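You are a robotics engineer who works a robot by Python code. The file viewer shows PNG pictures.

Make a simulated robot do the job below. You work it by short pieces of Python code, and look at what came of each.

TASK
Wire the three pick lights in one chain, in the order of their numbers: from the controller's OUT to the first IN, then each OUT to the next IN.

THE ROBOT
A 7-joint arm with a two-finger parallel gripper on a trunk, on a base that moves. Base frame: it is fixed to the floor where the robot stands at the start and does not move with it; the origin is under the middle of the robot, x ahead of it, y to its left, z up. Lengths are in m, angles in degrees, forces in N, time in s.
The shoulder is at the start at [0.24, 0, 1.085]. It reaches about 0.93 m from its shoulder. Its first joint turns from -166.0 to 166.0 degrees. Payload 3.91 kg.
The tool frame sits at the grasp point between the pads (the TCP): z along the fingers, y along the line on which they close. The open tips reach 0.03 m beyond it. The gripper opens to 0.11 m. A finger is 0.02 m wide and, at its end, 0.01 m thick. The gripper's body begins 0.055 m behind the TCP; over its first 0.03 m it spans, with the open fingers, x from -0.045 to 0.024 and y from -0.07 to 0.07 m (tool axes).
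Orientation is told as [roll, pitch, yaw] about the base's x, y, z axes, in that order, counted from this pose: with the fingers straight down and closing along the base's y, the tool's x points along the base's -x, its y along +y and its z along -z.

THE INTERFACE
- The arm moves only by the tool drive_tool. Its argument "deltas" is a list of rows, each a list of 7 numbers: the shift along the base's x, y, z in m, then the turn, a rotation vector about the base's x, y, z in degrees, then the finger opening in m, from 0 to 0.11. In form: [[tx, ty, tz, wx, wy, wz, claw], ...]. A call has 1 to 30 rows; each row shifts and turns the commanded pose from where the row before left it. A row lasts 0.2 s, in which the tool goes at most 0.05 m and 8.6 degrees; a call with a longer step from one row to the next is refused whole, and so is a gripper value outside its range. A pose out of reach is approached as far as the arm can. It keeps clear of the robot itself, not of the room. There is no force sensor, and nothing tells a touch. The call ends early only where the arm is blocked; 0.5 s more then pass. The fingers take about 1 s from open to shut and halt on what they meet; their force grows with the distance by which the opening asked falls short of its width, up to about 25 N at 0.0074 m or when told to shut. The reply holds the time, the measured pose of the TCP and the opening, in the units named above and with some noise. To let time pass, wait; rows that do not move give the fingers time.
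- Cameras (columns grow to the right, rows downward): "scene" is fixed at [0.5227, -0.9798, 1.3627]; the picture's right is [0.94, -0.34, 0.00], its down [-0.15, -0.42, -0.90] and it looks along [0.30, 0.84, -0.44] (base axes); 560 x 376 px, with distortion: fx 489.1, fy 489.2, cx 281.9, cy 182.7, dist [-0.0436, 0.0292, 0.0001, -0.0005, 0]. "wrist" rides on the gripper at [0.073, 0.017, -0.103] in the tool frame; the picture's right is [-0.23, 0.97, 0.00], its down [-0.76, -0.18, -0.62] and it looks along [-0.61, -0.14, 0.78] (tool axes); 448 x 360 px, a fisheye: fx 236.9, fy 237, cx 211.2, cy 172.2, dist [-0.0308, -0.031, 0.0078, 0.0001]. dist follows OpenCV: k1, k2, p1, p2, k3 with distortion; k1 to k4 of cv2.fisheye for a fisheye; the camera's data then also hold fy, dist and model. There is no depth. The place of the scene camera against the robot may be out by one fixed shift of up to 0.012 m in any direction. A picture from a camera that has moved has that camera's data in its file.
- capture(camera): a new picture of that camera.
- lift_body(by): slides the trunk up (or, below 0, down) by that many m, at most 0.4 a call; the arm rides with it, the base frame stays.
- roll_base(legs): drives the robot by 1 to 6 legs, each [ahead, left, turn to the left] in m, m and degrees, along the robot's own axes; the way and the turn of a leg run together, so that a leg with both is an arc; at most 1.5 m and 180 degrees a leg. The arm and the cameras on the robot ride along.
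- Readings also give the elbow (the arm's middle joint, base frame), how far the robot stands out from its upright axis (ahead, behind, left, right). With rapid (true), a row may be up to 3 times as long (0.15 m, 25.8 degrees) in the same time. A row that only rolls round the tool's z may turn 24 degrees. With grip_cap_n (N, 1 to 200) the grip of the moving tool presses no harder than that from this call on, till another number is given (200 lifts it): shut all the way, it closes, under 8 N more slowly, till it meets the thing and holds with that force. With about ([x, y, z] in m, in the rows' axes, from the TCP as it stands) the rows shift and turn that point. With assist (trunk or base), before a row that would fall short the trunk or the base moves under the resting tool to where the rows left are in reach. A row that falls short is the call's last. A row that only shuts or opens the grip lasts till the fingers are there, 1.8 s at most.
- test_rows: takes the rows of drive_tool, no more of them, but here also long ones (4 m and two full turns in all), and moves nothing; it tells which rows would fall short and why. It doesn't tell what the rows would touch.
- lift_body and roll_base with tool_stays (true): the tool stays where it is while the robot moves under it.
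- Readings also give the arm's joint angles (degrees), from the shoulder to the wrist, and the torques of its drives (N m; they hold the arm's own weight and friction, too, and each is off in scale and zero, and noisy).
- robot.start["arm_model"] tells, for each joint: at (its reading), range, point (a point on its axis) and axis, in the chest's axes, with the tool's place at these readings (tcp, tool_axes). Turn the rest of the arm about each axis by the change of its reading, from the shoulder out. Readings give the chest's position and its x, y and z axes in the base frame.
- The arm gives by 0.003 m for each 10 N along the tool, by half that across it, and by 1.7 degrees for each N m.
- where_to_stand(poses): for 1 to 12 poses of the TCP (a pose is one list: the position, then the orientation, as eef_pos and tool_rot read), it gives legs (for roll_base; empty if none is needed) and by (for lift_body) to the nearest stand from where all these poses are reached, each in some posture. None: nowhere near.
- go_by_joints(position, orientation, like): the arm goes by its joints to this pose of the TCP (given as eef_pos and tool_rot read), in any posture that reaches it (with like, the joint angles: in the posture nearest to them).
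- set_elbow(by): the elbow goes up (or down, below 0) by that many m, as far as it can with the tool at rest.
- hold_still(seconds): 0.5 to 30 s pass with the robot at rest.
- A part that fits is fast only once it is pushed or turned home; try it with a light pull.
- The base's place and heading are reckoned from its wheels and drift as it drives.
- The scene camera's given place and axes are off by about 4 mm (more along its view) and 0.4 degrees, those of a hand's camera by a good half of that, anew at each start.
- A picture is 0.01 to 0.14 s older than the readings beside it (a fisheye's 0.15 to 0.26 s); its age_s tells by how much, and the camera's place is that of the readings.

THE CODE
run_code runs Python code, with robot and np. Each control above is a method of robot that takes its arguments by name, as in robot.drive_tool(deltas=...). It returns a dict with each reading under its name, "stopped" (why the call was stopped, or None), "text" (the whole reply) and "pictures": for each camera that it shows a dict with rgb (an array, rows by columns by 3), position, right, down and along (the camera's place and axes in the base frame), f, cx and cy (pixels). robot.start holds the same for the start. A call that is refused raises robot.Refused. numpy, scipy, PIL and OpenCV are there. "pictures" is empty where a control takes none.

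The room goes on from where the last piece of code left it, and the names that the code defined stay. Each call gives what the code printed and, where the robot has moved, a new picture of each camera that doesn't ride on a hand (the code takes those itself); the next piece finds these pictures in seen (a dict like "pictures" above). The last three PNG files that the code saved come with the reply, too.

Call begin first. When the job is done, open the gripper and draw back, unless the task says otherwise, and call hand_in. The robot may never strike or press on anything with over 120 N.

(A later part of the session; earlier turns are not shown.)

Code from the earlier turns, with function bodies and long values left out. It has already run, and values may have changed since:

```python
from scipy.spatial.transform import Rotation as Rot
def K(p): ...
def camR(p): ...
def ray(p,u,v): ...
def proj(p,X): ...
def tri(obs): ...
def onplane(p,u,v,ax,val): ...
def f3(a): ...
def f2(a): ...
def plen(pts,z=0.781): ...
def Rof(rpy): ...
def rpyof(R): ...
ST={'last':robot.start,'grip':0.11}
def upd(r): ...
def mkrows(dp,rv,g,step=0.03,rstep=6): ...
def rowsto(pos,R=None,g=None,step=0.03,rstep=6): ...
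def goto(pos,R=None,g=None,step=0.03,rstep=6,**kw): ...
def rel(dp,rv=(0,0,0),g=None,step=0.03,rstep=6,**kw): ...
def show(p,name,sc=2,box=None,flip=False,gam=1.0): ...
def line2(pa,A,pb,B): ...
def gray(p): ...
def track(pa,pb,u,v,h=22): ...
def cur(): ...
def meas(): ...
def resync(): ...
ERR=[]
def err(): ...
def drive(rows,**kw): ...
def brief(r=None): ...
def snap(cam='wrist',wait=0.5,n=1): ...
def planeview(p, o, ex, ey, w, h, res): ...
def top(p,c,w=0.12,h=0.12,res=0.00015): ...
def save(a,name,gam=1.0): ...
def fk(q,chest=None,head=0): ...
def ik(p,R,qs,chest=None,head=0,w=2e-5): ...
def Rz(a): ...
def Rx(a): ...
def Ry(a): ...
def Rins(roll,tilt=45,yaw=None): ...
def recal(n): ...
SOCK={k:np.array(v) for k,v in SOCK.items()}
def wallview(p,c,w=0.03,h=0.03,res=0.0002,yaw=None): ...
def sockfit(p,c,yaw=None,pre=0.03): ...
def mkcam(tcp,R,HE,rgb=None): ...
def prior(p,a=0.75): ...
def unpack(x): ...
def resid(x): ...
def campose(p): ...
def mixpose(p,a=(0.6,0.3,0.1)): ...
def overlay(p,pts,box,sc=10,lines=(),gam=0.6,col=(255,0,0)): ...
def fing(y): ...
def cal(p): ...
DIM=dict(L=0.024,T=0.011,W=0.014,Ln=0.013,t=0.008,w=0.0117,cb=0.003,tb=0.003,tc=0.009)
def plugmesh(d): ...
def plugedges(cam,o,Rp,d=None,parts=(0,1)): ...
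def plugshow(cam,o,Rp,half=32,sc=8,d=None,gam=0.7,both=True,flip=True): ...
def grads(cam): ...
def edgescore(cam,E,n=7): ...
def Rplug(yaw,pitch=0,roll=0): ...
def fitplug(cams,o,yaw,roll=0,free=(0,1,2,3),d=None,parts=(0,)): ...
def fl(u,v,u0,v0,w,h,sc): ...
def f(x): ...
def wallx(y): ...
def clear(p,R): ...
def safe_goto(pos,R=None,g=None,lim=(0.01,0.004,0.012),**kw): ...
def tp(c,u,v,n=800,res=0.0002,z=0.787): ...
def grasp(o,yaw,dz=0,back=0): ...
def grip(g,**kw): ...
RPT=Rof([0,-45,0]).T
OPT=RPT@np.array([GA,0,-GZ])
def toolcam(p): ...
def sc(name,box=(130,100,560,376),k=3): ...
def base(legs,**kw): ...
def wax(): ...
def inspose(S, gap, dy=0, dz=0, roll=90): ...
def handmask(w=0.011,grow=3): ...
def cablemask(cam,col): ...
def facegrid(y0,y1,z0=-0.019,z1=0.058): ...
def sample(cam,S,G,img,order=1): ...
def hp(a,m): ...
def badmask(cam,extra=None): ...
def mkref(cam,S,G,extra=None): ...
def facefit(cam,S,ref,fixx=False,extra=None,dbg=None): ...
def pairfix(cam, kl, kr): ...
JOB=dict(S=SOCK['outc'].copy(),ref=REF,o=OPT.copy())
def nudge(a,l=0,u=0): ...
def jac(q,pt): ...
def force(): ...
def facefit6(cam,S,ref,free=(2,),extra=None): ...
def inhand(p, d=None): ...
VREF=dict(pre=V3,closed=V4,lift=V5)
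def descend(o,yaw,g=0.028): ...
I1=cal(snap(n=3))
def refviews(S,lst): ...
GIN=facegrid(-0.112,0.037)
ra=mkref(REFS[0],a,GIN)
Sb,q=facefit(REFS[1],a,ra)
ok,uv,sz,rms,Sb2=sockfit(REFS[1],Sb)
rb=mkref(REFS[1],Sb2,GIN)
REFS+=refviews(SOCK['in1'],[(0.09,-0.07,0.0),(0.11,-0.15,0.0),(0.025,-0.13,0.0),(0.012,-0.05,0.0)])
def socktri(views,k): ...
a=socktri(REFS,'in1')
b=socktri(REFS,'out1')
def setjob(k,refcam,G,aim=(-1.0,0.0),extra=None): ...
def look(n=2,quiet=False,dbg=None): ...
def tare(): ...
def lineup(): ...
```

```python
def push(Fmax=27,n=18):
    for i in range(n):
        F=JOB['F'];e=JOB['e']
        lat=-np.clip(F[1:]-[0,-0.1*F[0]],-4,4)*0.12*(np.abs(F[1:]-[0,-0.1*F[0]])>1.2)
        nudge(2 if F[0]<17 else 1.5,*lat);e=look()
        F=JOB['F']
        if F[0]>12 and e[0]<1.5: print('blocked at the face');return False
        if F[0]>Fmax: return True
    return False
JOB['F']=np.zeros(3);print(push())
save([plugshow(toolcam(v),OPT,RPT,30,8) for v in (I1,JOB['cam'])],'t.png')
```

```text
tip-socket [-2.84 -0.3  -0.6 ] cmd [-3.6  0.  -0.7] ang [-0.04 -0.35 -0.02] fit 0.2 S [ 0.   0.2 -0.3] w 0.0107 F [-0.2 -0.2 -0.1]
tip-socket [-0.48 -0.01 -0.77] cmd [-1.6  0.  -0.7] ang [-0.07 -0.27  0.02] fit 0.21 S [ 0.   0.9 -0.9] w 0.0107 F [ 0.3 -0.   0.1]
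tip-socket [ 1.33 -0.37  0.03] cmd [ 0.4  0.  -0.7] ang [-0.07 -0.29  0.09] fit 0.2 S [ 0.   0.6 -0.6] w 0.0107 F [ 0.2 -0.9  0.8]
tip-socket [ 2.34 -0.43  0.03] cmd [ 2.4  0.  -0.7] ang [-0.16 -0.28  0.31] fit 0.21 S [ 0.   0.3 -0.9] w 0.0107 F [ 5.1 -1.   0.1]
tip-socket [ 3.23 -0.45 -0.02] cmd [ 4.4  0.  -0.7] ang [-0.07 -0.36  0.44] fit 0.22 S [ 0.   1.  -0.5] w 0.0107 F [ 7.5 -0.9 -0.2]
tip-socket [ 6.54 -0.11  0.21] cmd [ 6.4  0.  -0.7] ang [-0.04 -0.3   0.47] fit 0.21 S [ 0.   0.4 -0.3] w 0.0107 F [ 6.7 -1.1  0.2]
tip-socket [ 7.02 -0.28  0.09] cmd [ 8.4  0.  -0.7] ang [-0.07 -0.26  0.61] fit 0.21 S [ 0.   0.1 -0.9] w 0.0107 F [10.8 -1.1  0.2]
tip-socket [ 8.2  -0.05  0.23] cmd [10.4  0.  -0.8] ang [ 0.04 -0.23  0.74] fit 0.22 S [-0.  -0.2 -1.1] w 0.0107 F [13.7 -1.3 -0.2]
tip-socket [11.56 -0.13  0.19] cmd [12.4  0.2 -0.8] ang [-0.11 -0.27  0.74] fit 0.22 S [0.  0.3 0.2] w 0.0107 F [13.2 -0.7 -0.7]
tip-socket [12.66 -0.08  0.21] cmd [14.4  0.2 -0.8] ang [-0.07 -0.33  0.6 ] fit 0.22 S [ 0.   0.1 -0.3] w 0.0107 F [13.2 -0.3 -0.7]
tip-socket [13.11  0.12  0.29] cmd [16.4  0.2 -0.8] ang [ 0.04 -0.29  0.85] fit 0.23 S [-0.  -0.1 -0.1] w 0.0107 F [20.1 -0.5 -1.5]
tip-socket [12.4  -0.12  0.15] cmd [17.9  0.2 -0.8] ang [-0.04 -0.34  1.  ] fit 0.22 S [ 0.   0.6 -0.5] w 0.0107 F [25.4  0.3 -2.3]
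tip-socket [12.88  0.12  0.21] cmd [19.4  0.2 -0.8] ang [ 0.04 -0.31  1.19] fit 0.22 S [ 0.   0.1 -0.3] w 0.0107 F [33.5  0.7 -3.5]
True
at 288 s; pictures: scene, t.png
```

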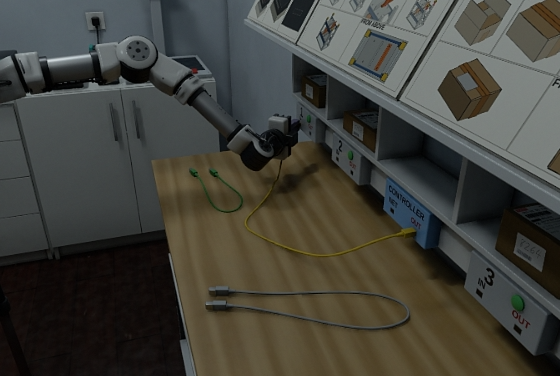

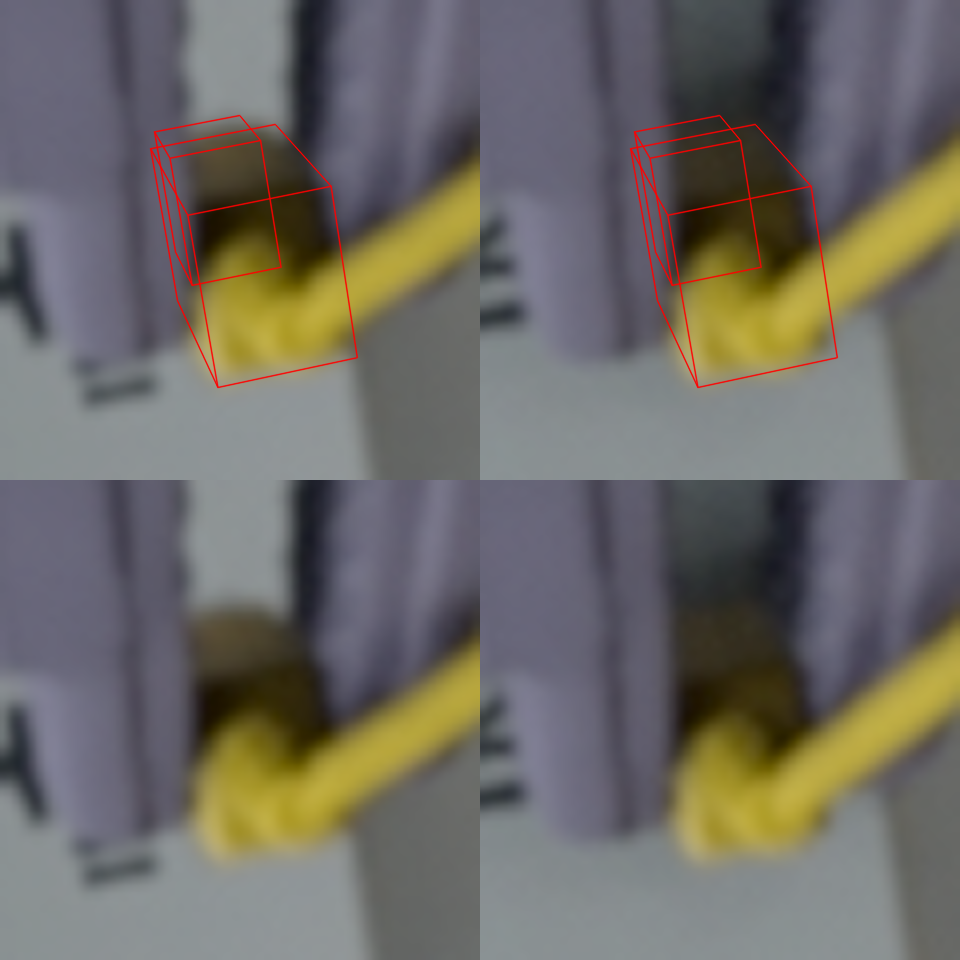

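```python
def toforce(Ft,n=4):
    for i in range(n):
        d=(Ft-JOB['F'][0])/4.0
        if abs(d)<0.55: break
        nudge(float(np.clip(d,-4.5,4.5)));look()
def finish():
    toforce(0);toforce(-6);print('pulled, depth',JOB['e'][0]);toforce(15);toforce(1)
    grip(0.016 if ST['last']['gripper_width']<0.012 else 0.019);grip(0.032)
    p_,R_=cur();goto(p_-0.02*R_[:,2]+wax()@[-0.003,0,0],step=0.005)
    goto(p_-0.06*R_[:,2]+wax()@[-0.003,-0.01,0],step=0.01);brief()
    N=cal(snap(n=4));Sn,q=facefit(N,JOB['S'],JOB['ref'],fixx=True);JOB['after']=N
    save([plugshow(N,Sn,wax()@Rx(90),30,8,flip=False)],'t.png');show(N,'w.png',2)
finish()
SC=snap('scene',wait=0,n=6);show(SC,'s.png',16,(275,95,330,150),gam=0.55)
```

```text
tip-socket [13.31  0.13  0.29] cmd [14.9  0.2 -0.8] ang [-0.02 -0.35  0.65] fit 0.23 S [-0.  -0.  -0.3] w 0.0107 F [17.2 -0.8 -1.4]
tip-socket [12.23 -0.2   0.1 ] cmd [10.6  0.2 -0.8] ang [-0.09 -0.28  0.04] fit 0.22 S [-0.  -0.1 -0.2] w 0.0107 F [-3.6 -1.   1.2]
tip-socket [12.08 -0.17  0.08] cmd [11.5  0.2 -0.8] ang [-0.01 -0.23  0.18] fit 0.22 S [ 0.   0.2 -0.3] w 0.0107 F [-0.3 -1.6  0.1]
tip-socket [11.9  -0.24  0.05] cmd [10.1  0.2 -0.8] ang [-0.01 -0.27  0.09] fit 0.22 S [ 0.   0.3 -0.3] w 0.0107 F [-3.2 -1.5  0.4]
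tip-socket [12.14 -0.3   0.09] cmd [ 9.4  0.2 -0.8] ang [-0.16 -0.34 -0.14] fit 0.22 S [ 0.   0.9 -1. ] w 0.0107 F [-6.9 -1.1  0.6]
pulled, depth 12.140140218609146
tip-socket [13.41  0.13  0.32] cmd [13.9  0.2 -0.8] ang [-0.05 -0.28  0.41] fit 0.24 S [ 0.   0.5 -1.2] w 0.0107 F [ 8.5 -1.3 -1. ]
tip-socket [13.3   0.12  0.3 ] cmd [15.5  0.2 -0.8] ang [-0.04 -0.37  0.77] fit 0.23 S [-0.  -0.  -0.7] w 0.0107 F [16.9 -1.  -2. ]
tip-socket [12.4  -0.15  0.13] cmd [11.5  0.2 -0.8] ang [-0.05 -0.28  0.34] fit 0.22 S [-0.  -0.1 -0.8] w 0.0107 F [ 5.1 -1.3 -0.8]
tip-socket [13.29  0.05  0.29] cmd [10.5  0.2 -0.8] ang [-0.09 -0.28  0.22] fit 0.24 S [ 0.   0.3 -0.6] w 0.0107 F [ 1.2 -1.7 -0.5]
t 301.4 pos [0.9415, 0.1775, 0.8944] rot [90.1, -0.3, -46.3] w 0.0318 err [ 0.9 -0.3  1.1] [-0.1 -0.3  0.3] 
  q [-9.2, 101.3, 139.7, 77.7, 147.6, 93.9, 136.1] tau [1.77, 16.88, -6.07, -5.11, 1.08, 0.98, -0.1] elbow [0.6008, 0.2306, 1.1323] base [0.0066, 0.1935, -0.1] chest z 1.0848
at 302 s; pictures: scene, t.png, w.png, s.png
```

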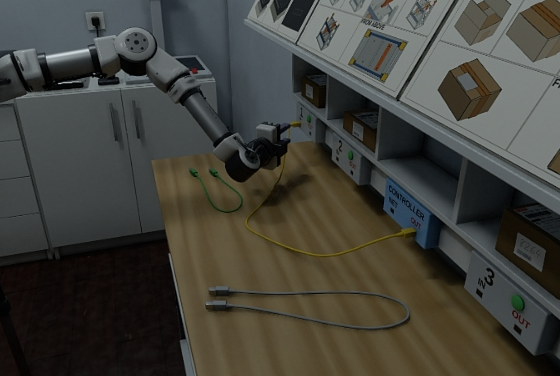

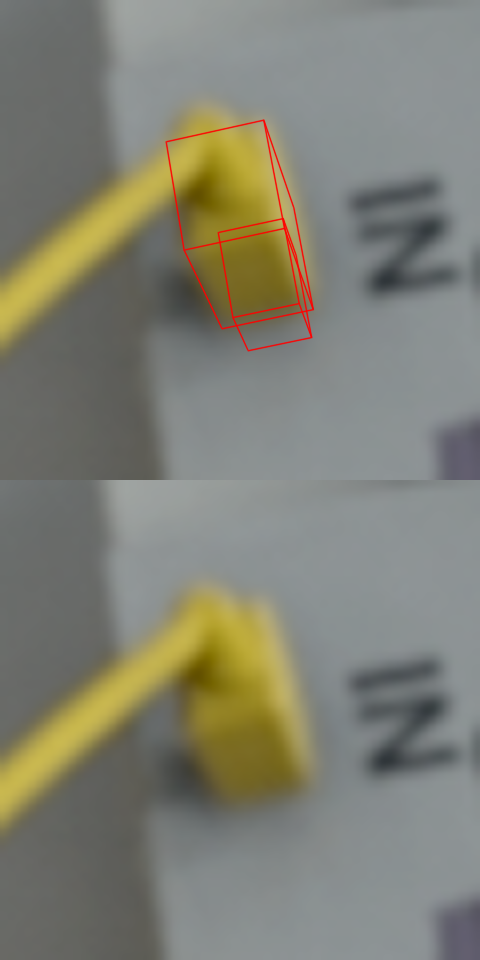

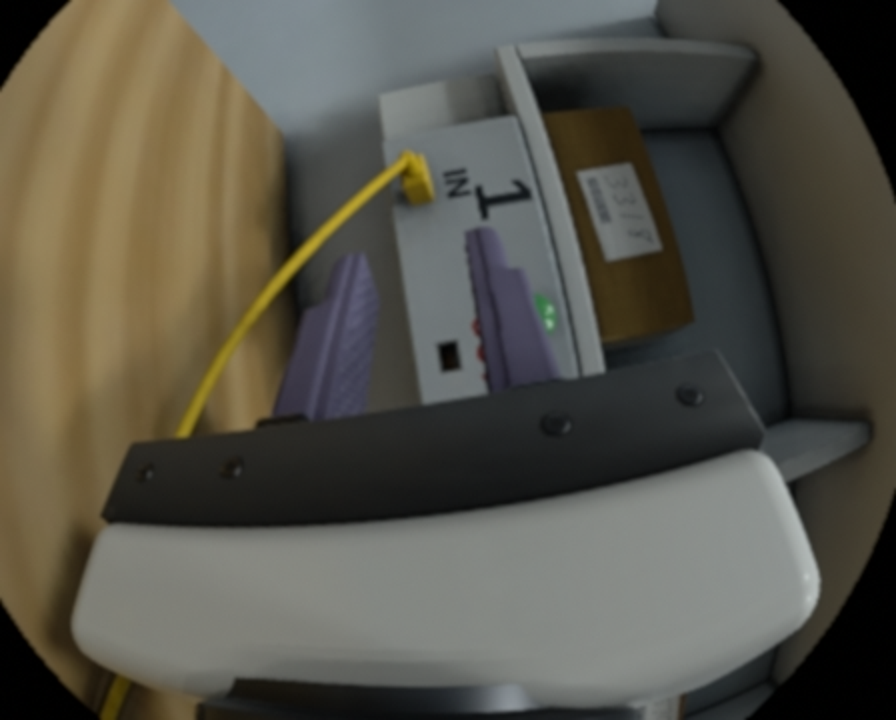

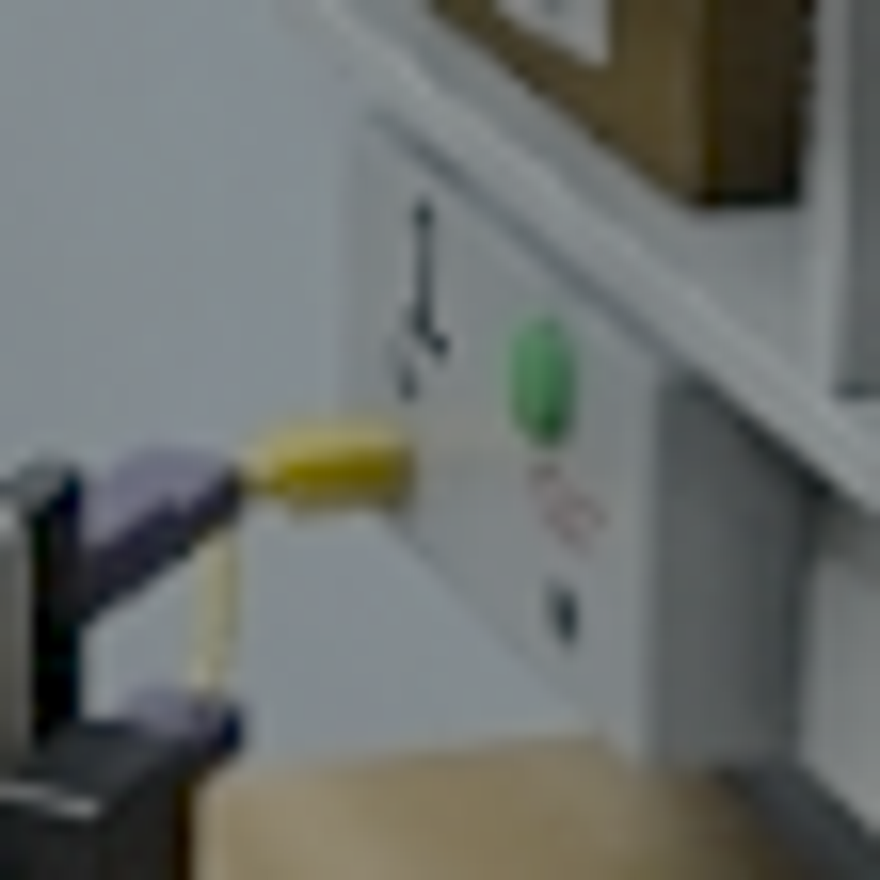

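```python
safe_goto([0.91,0.16,0.95],Rins(90),step=0.015)
safe_goto([0.82,0.16,0.96],Rins(30),step=0.02)
safe_goto([0.76,0.20,0.92],[0,-25,60],g=0.09)
safe_goto([0.745,0.255,0.855],[0,-15,98]);brief()
V1=cal(snap(n=3));save(top(V1,[0.74,0.25,0.794],0.16,0.16,0.0002),'t.png',0.8);show(V1,'w.png',2,flip=True)
```

```text
t 310.8 pos [0.7455, 0.255, 0.8547] rot [0.3, -14.9, 98.0] w 0.0904 err [ 0.5  0.  -0.3] [-0.1  0.3  0.1] 
  q [-51.4, 89.4, 94.2, 101.0, 99.1, 98.7, 32.4] tau [1.18, 13.17, -10.77, -0.2, 0.38, 0.19, -0.12] elbow [0.4964, 0.4559, 1.0772] base [0.0066, 0.1935, -0.1] chest z 1.0852
at 311 s; pictures: scene, t.png, w.png
```

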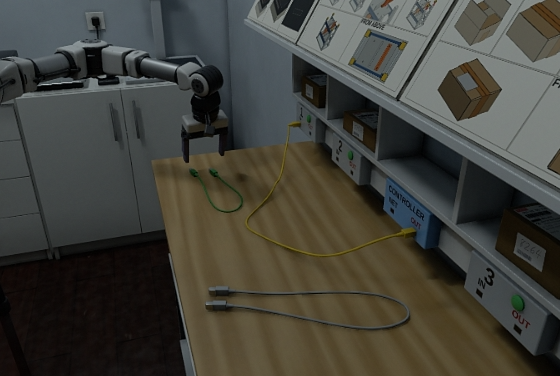

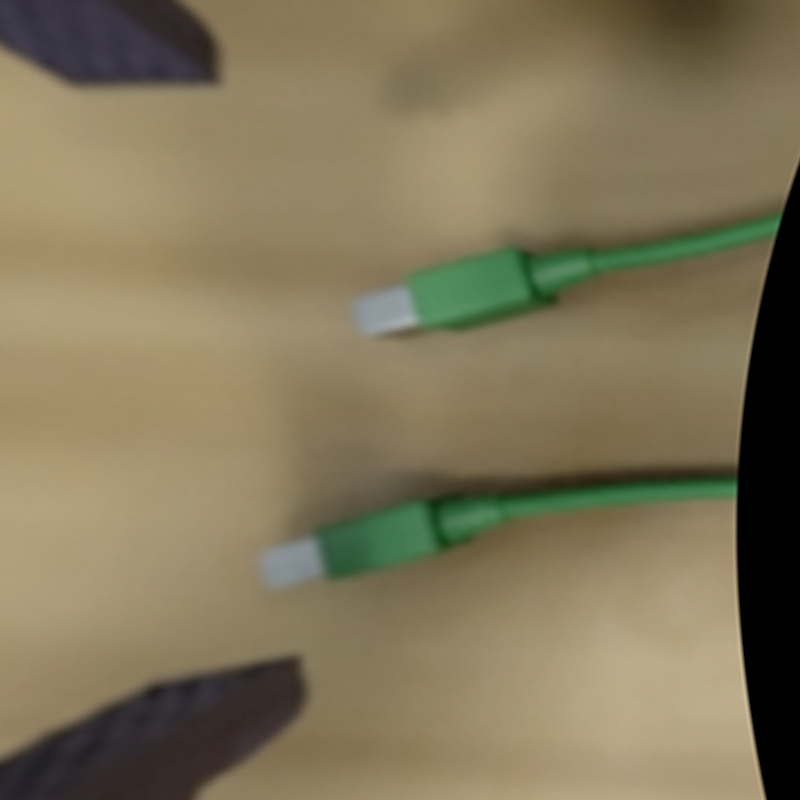

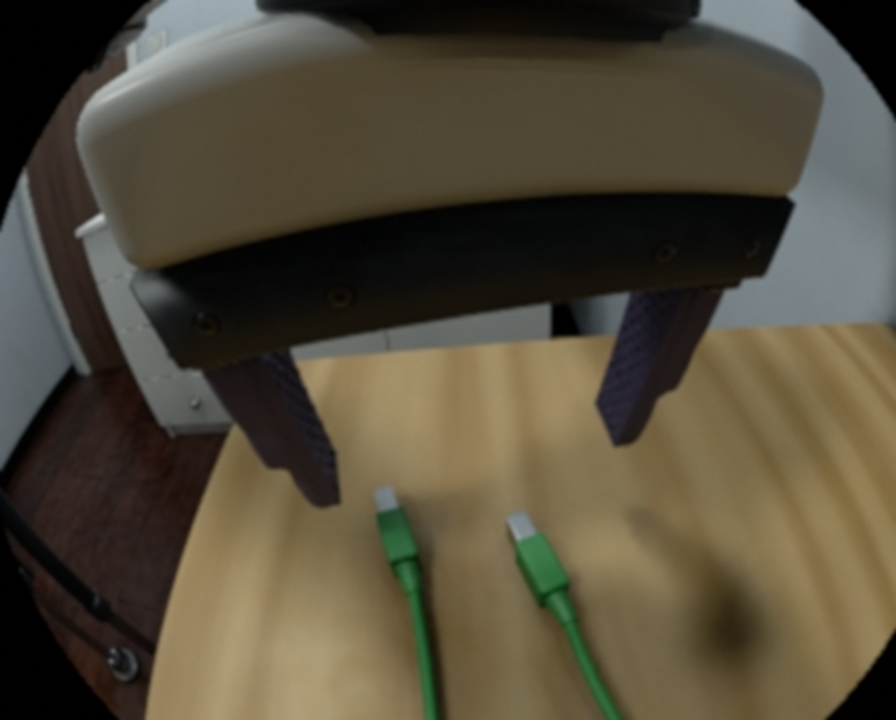

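```python
def survey(V1,o,yaw,side=-30):
    r0=fitplug([V1],o,yaw,free=(0,1,3));print('one view',r0)
    safe_goto(r0[0]+Rz(r0[1]+side)@[-0.02,0,0.047],[0,-40,r0[1]+side],g=0.07);brief()
    V2=cal(snap(n=3))
    ra=fitplug([V1,V2],r0[0],r0[1],free=(0,1,2,3));rb=fitplug([V1,V2],r0[0]-[0,0,0.0015],r0[1],roll=90,free=(0,1,2,3))
    print('side',ra);print('flat',rb);print('free',fitplug([V1,V2],ra[0],ra[1],free=(0,1,2,3,4,5)))
    r=ra if ra[4]>rb[4] else rb
    save([plugshow(v,r[0],Rplug(*r[1:4])) for v in(V1,V2)],'t.png');return r,V2
rG1,V2=survey(V1,tp([0.74,0.25],413,303),104)
```

```text
one view (array([0.7599, 0.2474, 0.787 ]), np.float64(104.93836649940582), np.float64(0.0), np.float64(0.0), np.float64(132.8968213699853))
t 312.9 pos [0.7572, 0.2279, 0.8336] rot [-0.2, -40.0, 74.9] w 0.0701 err [ 2.5 -0.1 -0.4] [-0.  -0.1 -0.2] 
  q [-38.0, 97.9, 110.0, 104.5, 112.2, 100.2, 37.9] tau [1.05, 14.01, -9.99, -1.18, 0.66, 0.79, -0.12] elbow [0.5445, 0.3939, 1.1176] base [0.0066, 0.1935, -0.1] chest z 1.0801
side (array([0.76  , 0.2468, 0.788 ]), np.float64(104.44400578475359), np.float64(0.0), np.float64(0.0), np.float64(310.1855692135463))
flat (array([0.761 , 0.2475, 0.7887]), np.float64(104.52430988113194), np.float64(0.0), np.float64(90.0), np.float64(257.37072870030346))
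free (array([0.76  , 0.2467, 0.7885]), np.float64(104.35218250663975), np.float64(-0.5295824390548582), np.float64(-2.820552413849282), np.float64(316.1445119565899))
at 313 s; pictures: scene, t.png
```

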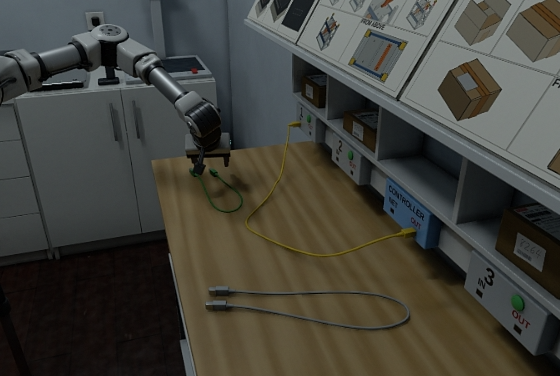

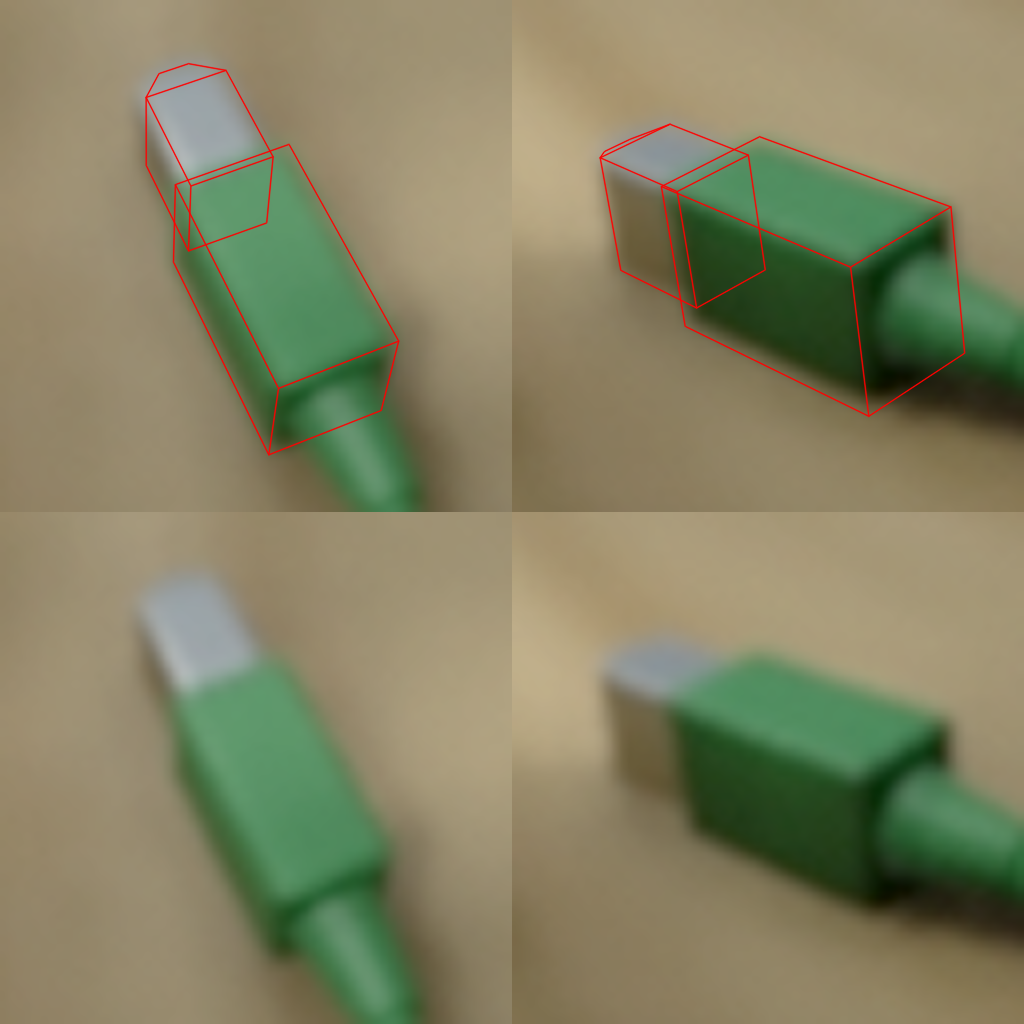

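```python
oG1=np.array([0.7600,0.2471,0.787]);yG1=104.5
V3=descend(oG1,yG1)
save([plugshow(toolcam(v),OPT,RPT,30,8) for v in (VREF['pre'],V3)],'t.png')
```

```text
t 316.9 pos [0.7705, 0.2164, 0.8089] rot [0.0, -44.6, 104.5] w 0.0284 err [ 2.8 -0.9 -0.6] [-0.4 -0.1 -0. ] 
  q [-23.4, 98.2, 120.7, 81.7, 92.3, 103.2, 20.6] tau [0.93, 15.94, -8.24, -2.38, 0.45, 0.9, -0.15] elbow [0.5828, 0.3105, 1.1172] base [0.0066, 0.1935, -0.1] chest z 1.0872
tcp [0.77   0.217  0.8091] cmd [0.7677 0.2173 0.8095] in hand (array([0.  , 1.35, 0.72]), np.float64(194.5))
at 317 s; pictures: scene, t.png
```

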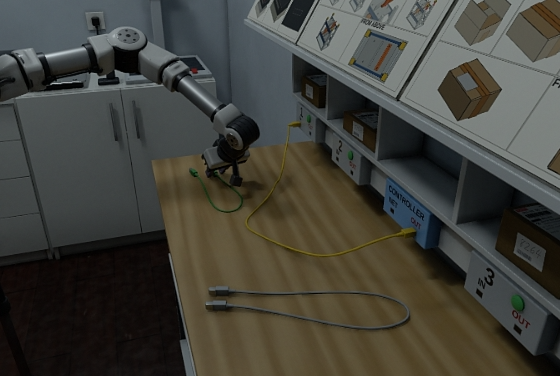

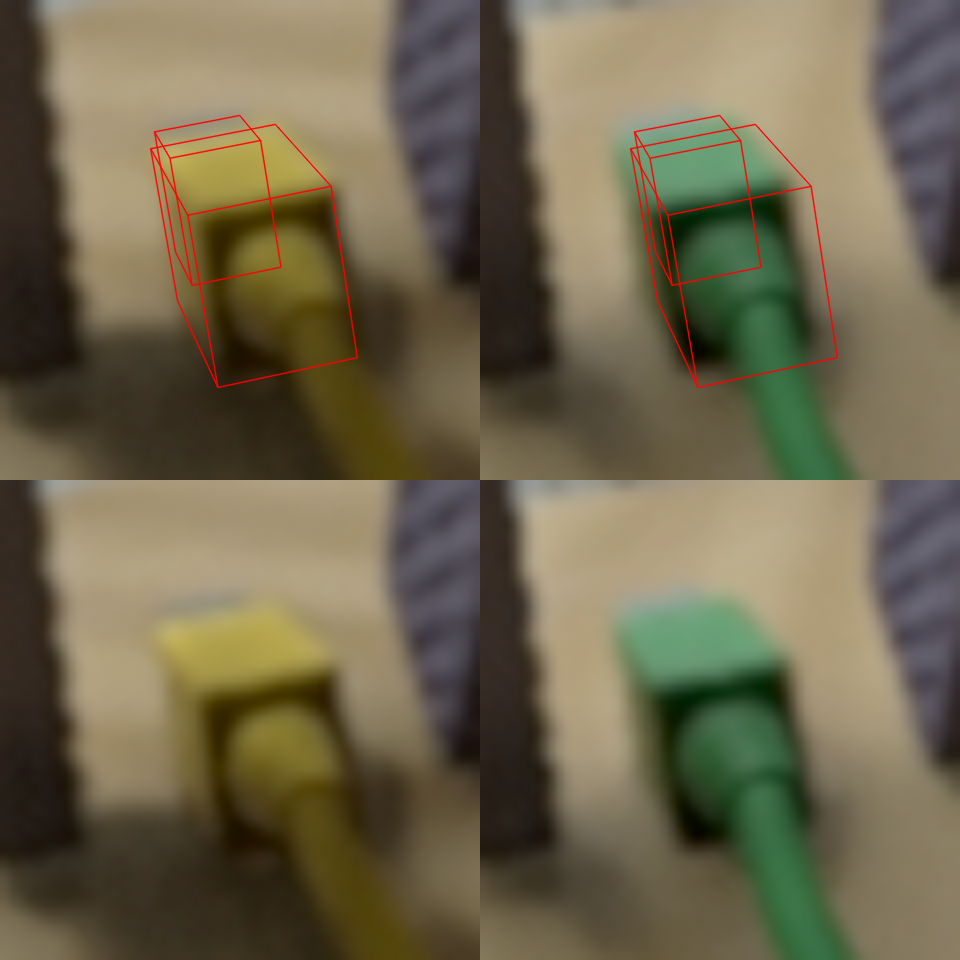

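```python
rel(Rz(yG1)@[0,0.0015,0.0003]);V3=cal(snap(n=3));ih=inhand(V3);print(ih)
grip(0.016);grip(0.0);brief();V4=cal(snap(n=2));print(inhand(V4))
rel([0,0,0.04],step=0.01);V5=cal(snap(n=3));print(inhand(V5))
safe_goto([0.80,0.19,0.91],[0,-45,65],step=0.015)
safe_goto([0.86,0.15,0.93],Rins(0),step=0.015)
sc('a.png',(130,100,400,320),4)
safe_goto([0.90,0.11,0.92],Rins(80),step=0.015);brief()
REFS=refviews(SOCK['out1'],[(0.07,-0.065,0.0),(0.03,-0.075,0.0),(0.012,-0.05,0.0)])
a=socktri(REFS,'out1')
show(REFS[-1],'w.png',2)
save([plugshow(toolcam(v),OPT,RPT,30,8) for v in (VREF['lift'],V5,REFS[-1])],'t.png')
```

```text
(array([ 0.  , -1.09,  0.39]), np.float64(189.6))
t 320.1 pos [0.7676, 0.2176, 0.81] rot [0.0, -44.6, 104.6] w 0.0111 err [1.3 0.7 0.2] [-0.4 -0.1  0.1] 
  q [-23.7, 98.3, 120.6, 82.4, 92.2, 103.2, 20.2] tau [1.52, 15.59, -8.58, -2.49, 0.39, 0.97, -0.09] elbow [0.5855, 0.3102, 1.1221] base [0.0066, 0.1935, -0.1] chest z 1.0872
(array([0.  , 0.08, 0.63]), np.float64(87.6))
(array([0.  , 0.07, 0.72]), np.float64(142.7))
t 330.3 pos [0.9026, 0.1103, 0.9192] rot [83.1, -7.1, -46.0] w 0.0111 err [ 2.6  0.3 -0.8] [ 0.1 -0.2  0.1] 
  q [-7.7, 105.6, 132.1, 85.9, 140.1, 98.6, 132.0] tau [0.88, 16.56, -7.36, -3.88, 1.07, 0.94, -0.15] elbow [0.5958, 0.2159, 1.1597] base [0.0066, 0.1935, -0.1] chest z 1.0832
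  out1 0 [1.0198 0.1709 0.8931] [213.4  97.8] 0.02
  out1 1 [1.0198 0.1711 0.894 ] [205.5  73.8] 0.021
  out1 2 [1.0198 0.1706 0.8946] [206.7  86.3] 0.019
out1 [1.0198 0.1709 0.8939] [0.0008, 0.0003, 0.0007]
at 335 s; pictures: scene, a.png, w.png, t.png
```

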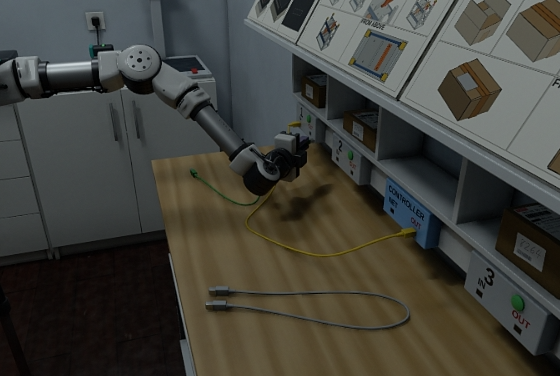

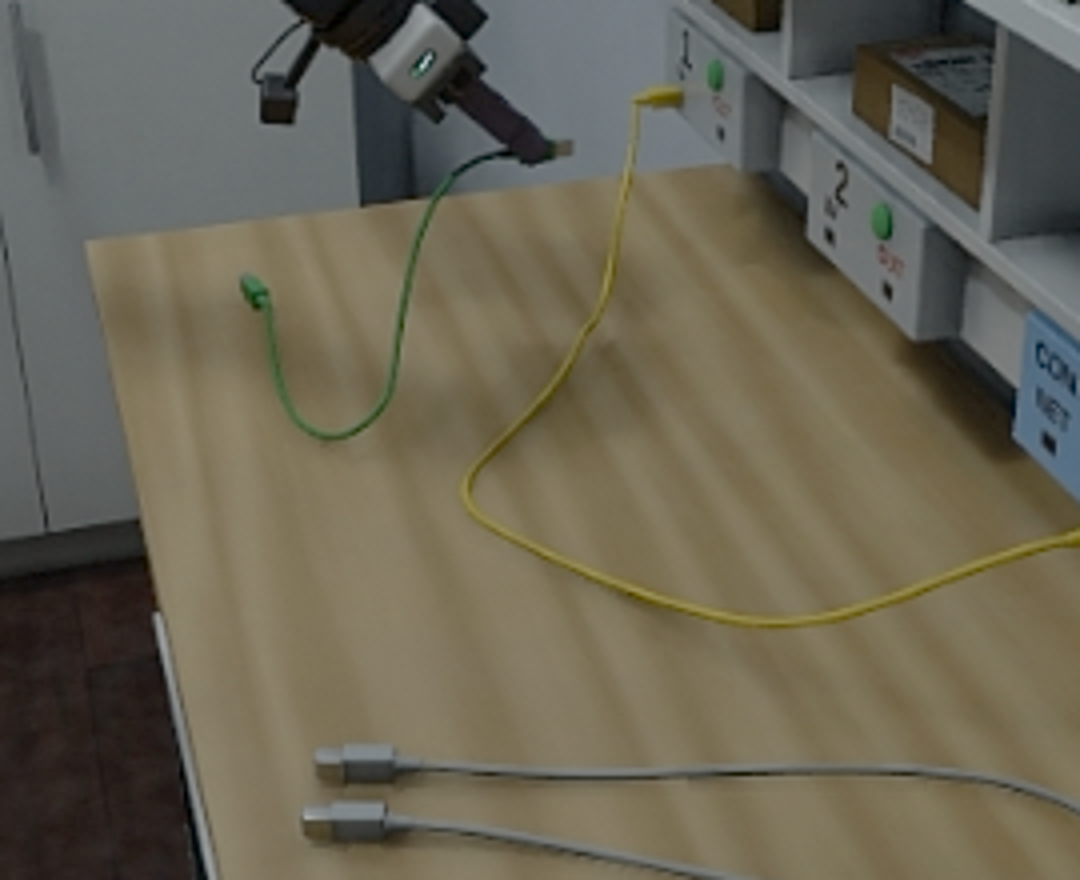

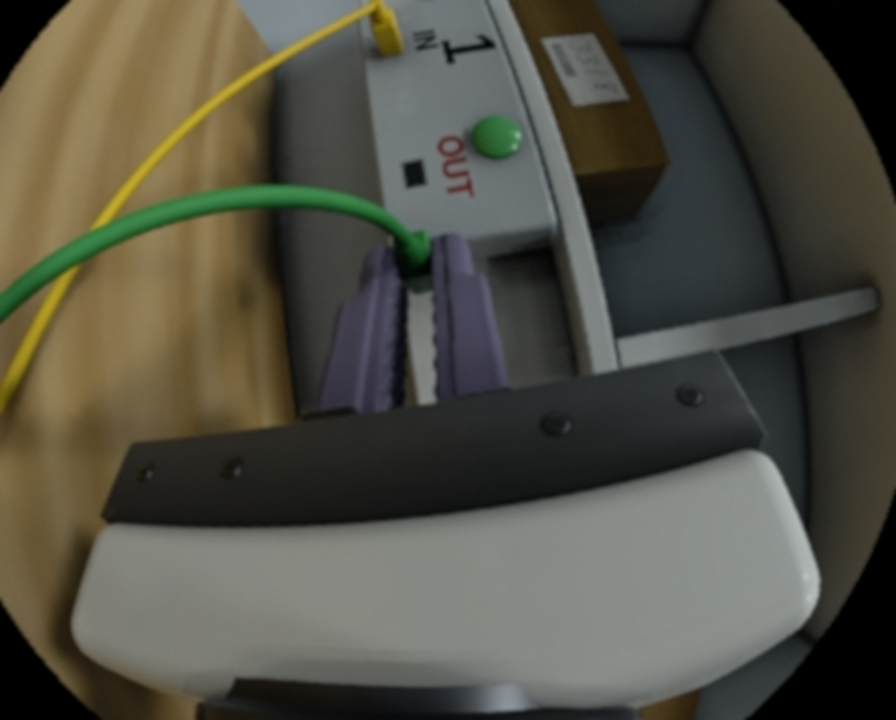

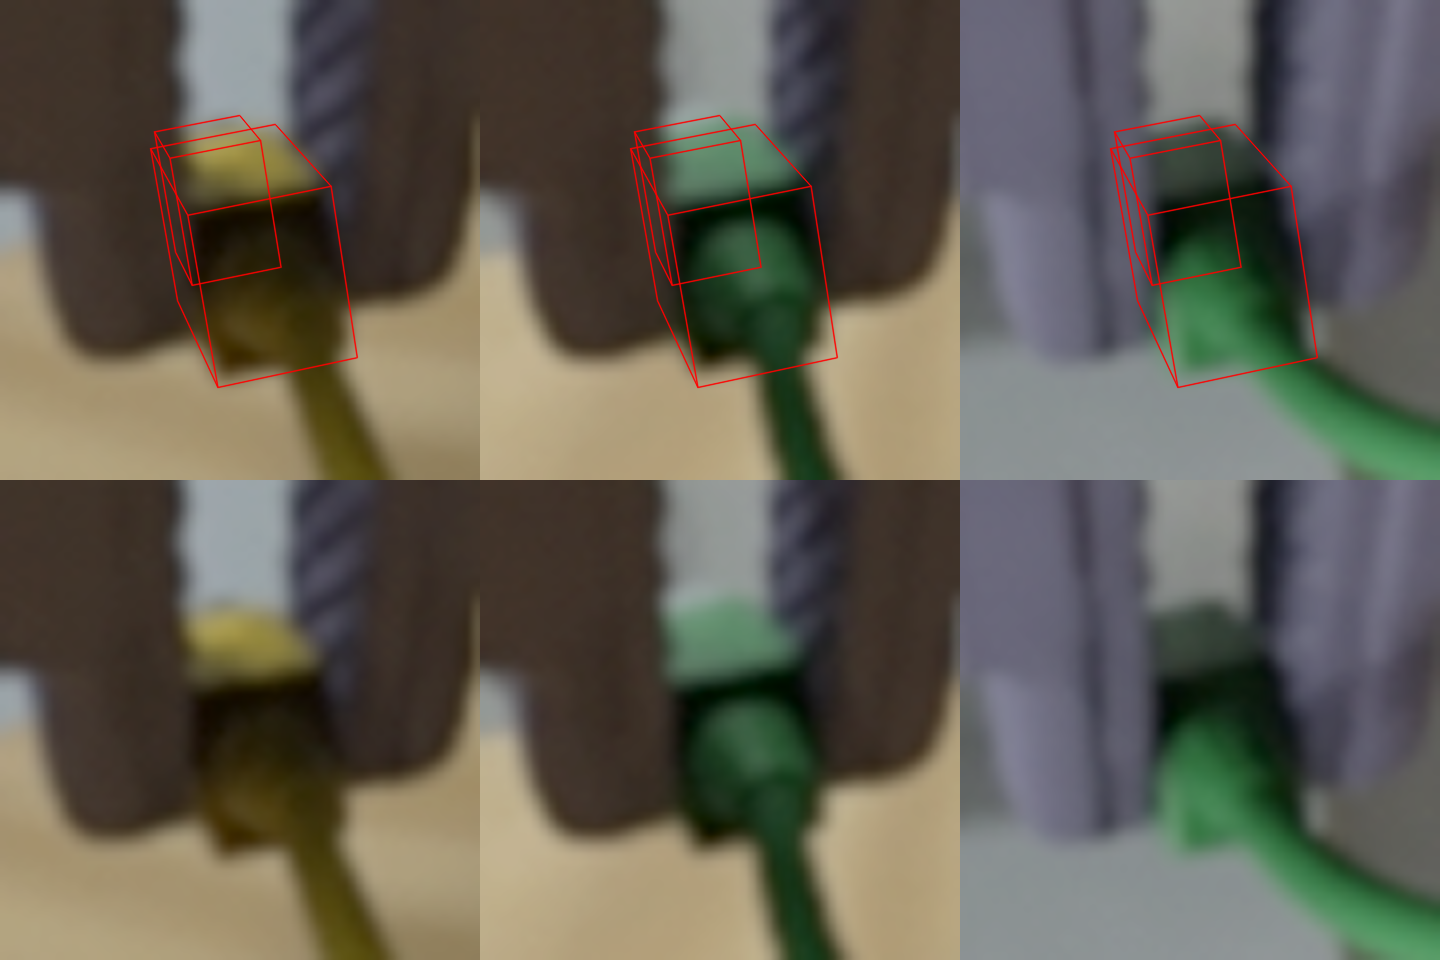

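```python
GOUT=facegrid(-0.034,0.112)
def lineup():
    a=JOB['aim']/1000;ro=JOB.get('roll',90)
    safe_goto(*inspose(JOB['S'],0.02,a[0],a[1],ro),step=0.02)
    safe_goto(*inspose(JOB['S'],0.009,a[0],a[1],ro),step=0.005,lim=(0.01,0.004,0.008));e=look(dbg='d.png')
    offs=[]
    for i in range(3):
        offs.append(e[1:]-JOB['ce'][1:])
        d=JOB['aim']-np.mean(offs,0)-JOB['ce'][1:]
        nudge(min(1.7,-4-e[0]),*d);e=look()
    tare();JOB['F']=np.zeros(3)
recal(5)
setjob('out1',REFS[-1],GOUT,aim=(0.3,0.1));lineup()
assert np.abs(JOB['e'][1:]-JOB['aim']).max()<1.1
print(push(25))
save([plugshow(toolcam(v),OPT,RPT,30,8) for v in (REFS[-1],JOB['cam'])],'t.png')
```

```text
recal [ 2.2751 -0.067  -0.3    -0.2095 -0.2224  0.0769]
tip-socket [-9.16  0.84 -0.34] cmd [-9.   0.3  0.1] ang [-0.11  0.2   0.21] fit 0.21 S [-0.  -0.3  0.2] w 0.0111 F [0. 0. 0.]
tip-socket [-7.33  0.81 -0.07] cmd [-7.3 -0.2  0.5] ang [-0.2   0.21  0.16] fit 0.21 S [ 0.   0.1 -0.3] w 0.0111 F [0. 0. 0.]
tip-socket [-5.54 -0.08 -0.05] cmd [-5.6 -0.5  0.6] ang [0.01 0.15 0.06] fit 0.22 S [ 0.   0.5 -0.4] w 0.0111 F [0. 0. 0.]
tip-socket [-4.4  -0.47 -0.03] cmd [-4.1 -0.4  0.7] ang [-0.1   0.1   0.19] fit 0.21 S [-0.  -0.1  1. ] w 0.0111 F [0. 0. 0.]
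tip-socket [-1.75  0.04  0.02] cmd [-2.1 -0.4  0.7] ang [-0.19  0.15  0.17] fit 0.2 S [ 0.   0.4 -0. ] w 0.011 F [-0.1  0.   0.2]
tip-socket [0.33 0.13 0.24] cmd [-0.1 -0.4  0.7] ang [-0.13  0.12  0.22] fit 0.19 S [-0.  -0.2  0.2] w 0.011 F [ 0.5  0.1 -0. ]
tip-socket [ 1.36 -0.26 -0.19] cmd [ 1.9 -0.4  0.7] ang [-0.16  0.36  0.28] fit 0.2 S [-0.  -0.  -0.3] w 0.011 F [ 3.2 -1.3  1.2]
tip-socket [ 3.7   0.24 -0.1 ] cmd [ 3.9 -0.2  0.5] ang [-0.18  0.15  0.53] fit 0.19 S [-0.  -0.2 -0.3] w 0.011 F [ 6.6 -0.9  0.6]
tip-socket [ 4.5  -0.04 -0.15] cmd [ 5.9 -0.2  0.3] ang [-0.23  0.16  0.26] fit 0.2 S [-0.  -0.2 -0.4] w 0.011 F [ 4.3 -0.3  0.6]
tip-socket [ 6.85  0.55 -0.04] cmd [ 7.9 -0.2  0.3] ang [-0.29  0.24  0.38] fit 0.19 S [-0.  -0.5 -0.6] w 0.011 F [ 7.6 -0.6  2.1]
tip-socket [ 6.85  0.14 -0.19] cmd [ 9.9 -0.2 -0. ] ang [-0.19  0.3   0.53] fit 0.19 S [-0.  -0.5 -0.6] w 0.011 F [11.1 -0.4  0.7]
tip-socket [ 8.36  0.61 -0.04] cmd [11.9 -0.2 -0.2] ang [-0.25  0.26  0.7 ] fit 0.2 S [-0.  -1.  -0.4] w 0.011 F [14.7 -1.   0.2]
tip-socket [ 8.88  0.47 -0.03] cmd [13.9 -0.2 -0.4] ang [-0.27  0.14  0.92] fit 0.19 S [ 0.   0.3 -0.1] w 0.011 F [17.5 -1.  -0.2]
tip-socket [12.39  0.45 -0.12] cmd [15.4 -0.2 -0.6] ang [-0.2   0.12  0.66] fit 0.21 S [-0.  -0.2 -0.3] w 0.011 F [12.8 -0.   0.5]
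tip-socket [11.93  0.07 -0.25] cmd [17.4 -0.2 -0.8] ang [-0.14  0.15  0.8 ] fit 0.21 S [ 0.   0.5 -0.3] w 0.011 F [18.7  0.2 -0.6]
tip-socket [12.05  0.06 -0.15] cmd [18.9 -0.2 -1. ] ang [-0.24  0.13  1.07] fit 0.2 S [-0.  -0.5 -0.2] w 0.011 F [27.3 -0.1 -2.2]
True
at 355 s; pictures: scene, d.png, t.png
```

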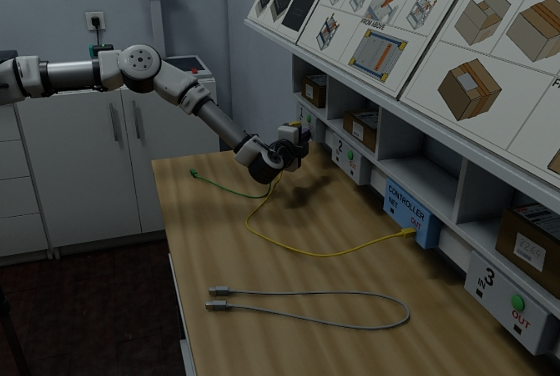

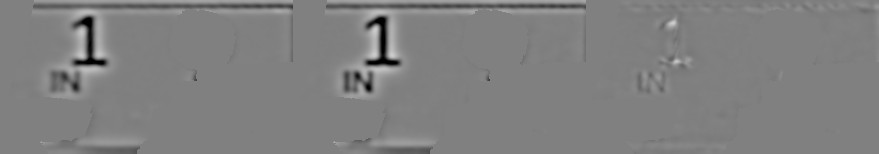

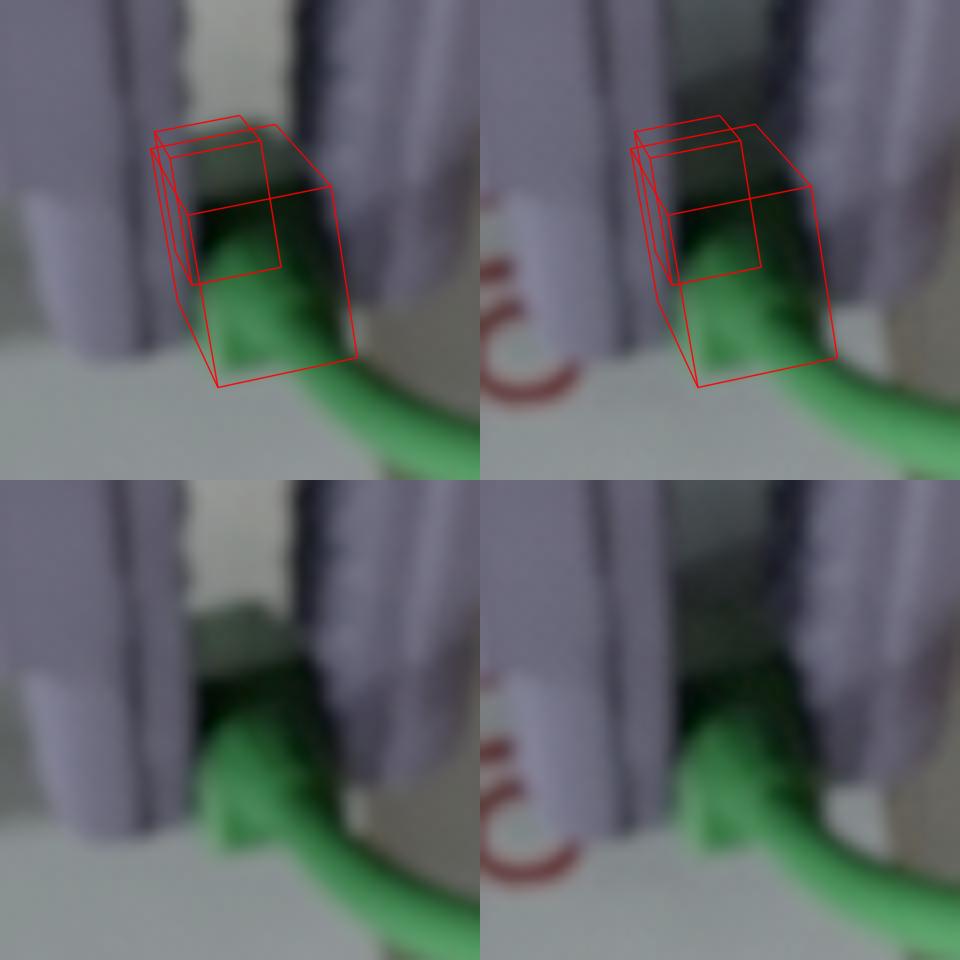

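```python
finish()
SC=snap('scene',wait=0,n=6);show(SC,'s.png',16,(275,95,330,150),gam=0.55)
```

```text
tip-socket [11.74 -0.07 -0.25] cmd [14.4 -0.2 -1. ] ang [-0.16  0.1   0.3 ] fit 0.21 S [ 0.   0.4 -0.9] w 0.011 F [ 6.1  0.1 -0.9]
tip-socket [11.98  0.03 -0.18] cmd [12.9 -0.2 -1. ] ang [-0.17 -0.05  0.14] fit 0.2 S [-0.  -0.9 -0.9] w 0.011 F [ 1.7  0.3 -2. ]
tip-socket [11.92  0.01 -0.23] cmd [11.  -0.2 -1. ] ang [-0.06 -0.03 -0.2 ] fit 0.21 S [0.  0.5 0.2] w 0.011 F [-7.   1.1 -2.2]
pulled, depth 11.92127177695005
tip-socket [12.52  0.56 -0.23] cmd [15.5 -0.2 -1. ] ang [ 0.06 -0.01  0.24] fit 0.22 S [0.  0.1 0.6] w 0.011 F [ 9.2  1.6 -3.2]
tip-socket [12.55  0.47 -0.14] cmd [16.9 -0.2 -1. ] ang [-0.06 -0.06  0.49] fit 0.2 S [-0.  -0.4 -0.7] w 0.011 F [13.2  1.2 -3.8]
tip-socket [12.47  0.45 -0.14] cmd [13.9 -0.2 -1. ] ang [-0.08  0.03  0.22] fit 0.2 S [-0.  -0.  -0.4] w 0.011 F [ 5.7  1.3 -3.2]
tip-socket [11.55 -0.21 -0.31] cmd [12.7 -0.2 -1. ] ang [-0.1   0.1   0.03] fit 0.21 S [0.  0.9 0.3] w 0.011 F [ 0.7  1.9 -0.6]
t 366.3 pos [0.9407, 0.0979, 0.8926] rot [89.9, 0.0, -46.5] w 0.0311 err [ 0.1  0.1 -0.5] [-0.1  0.1  0. ] 
  q [0.2, 99.2, 139.5, 70.6, 142.8, 95.9, 138.7] tau [0.75, 17.32, -5.95, -5.33, 1.01, 0.99, -0.09] elbow [0.6039, 0.1721, 1.1137] base [0.0066, 0.1935, -0.1] chest z 1.0855
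at 367 s; pictures: scene, t.png, w.png, s.png
```

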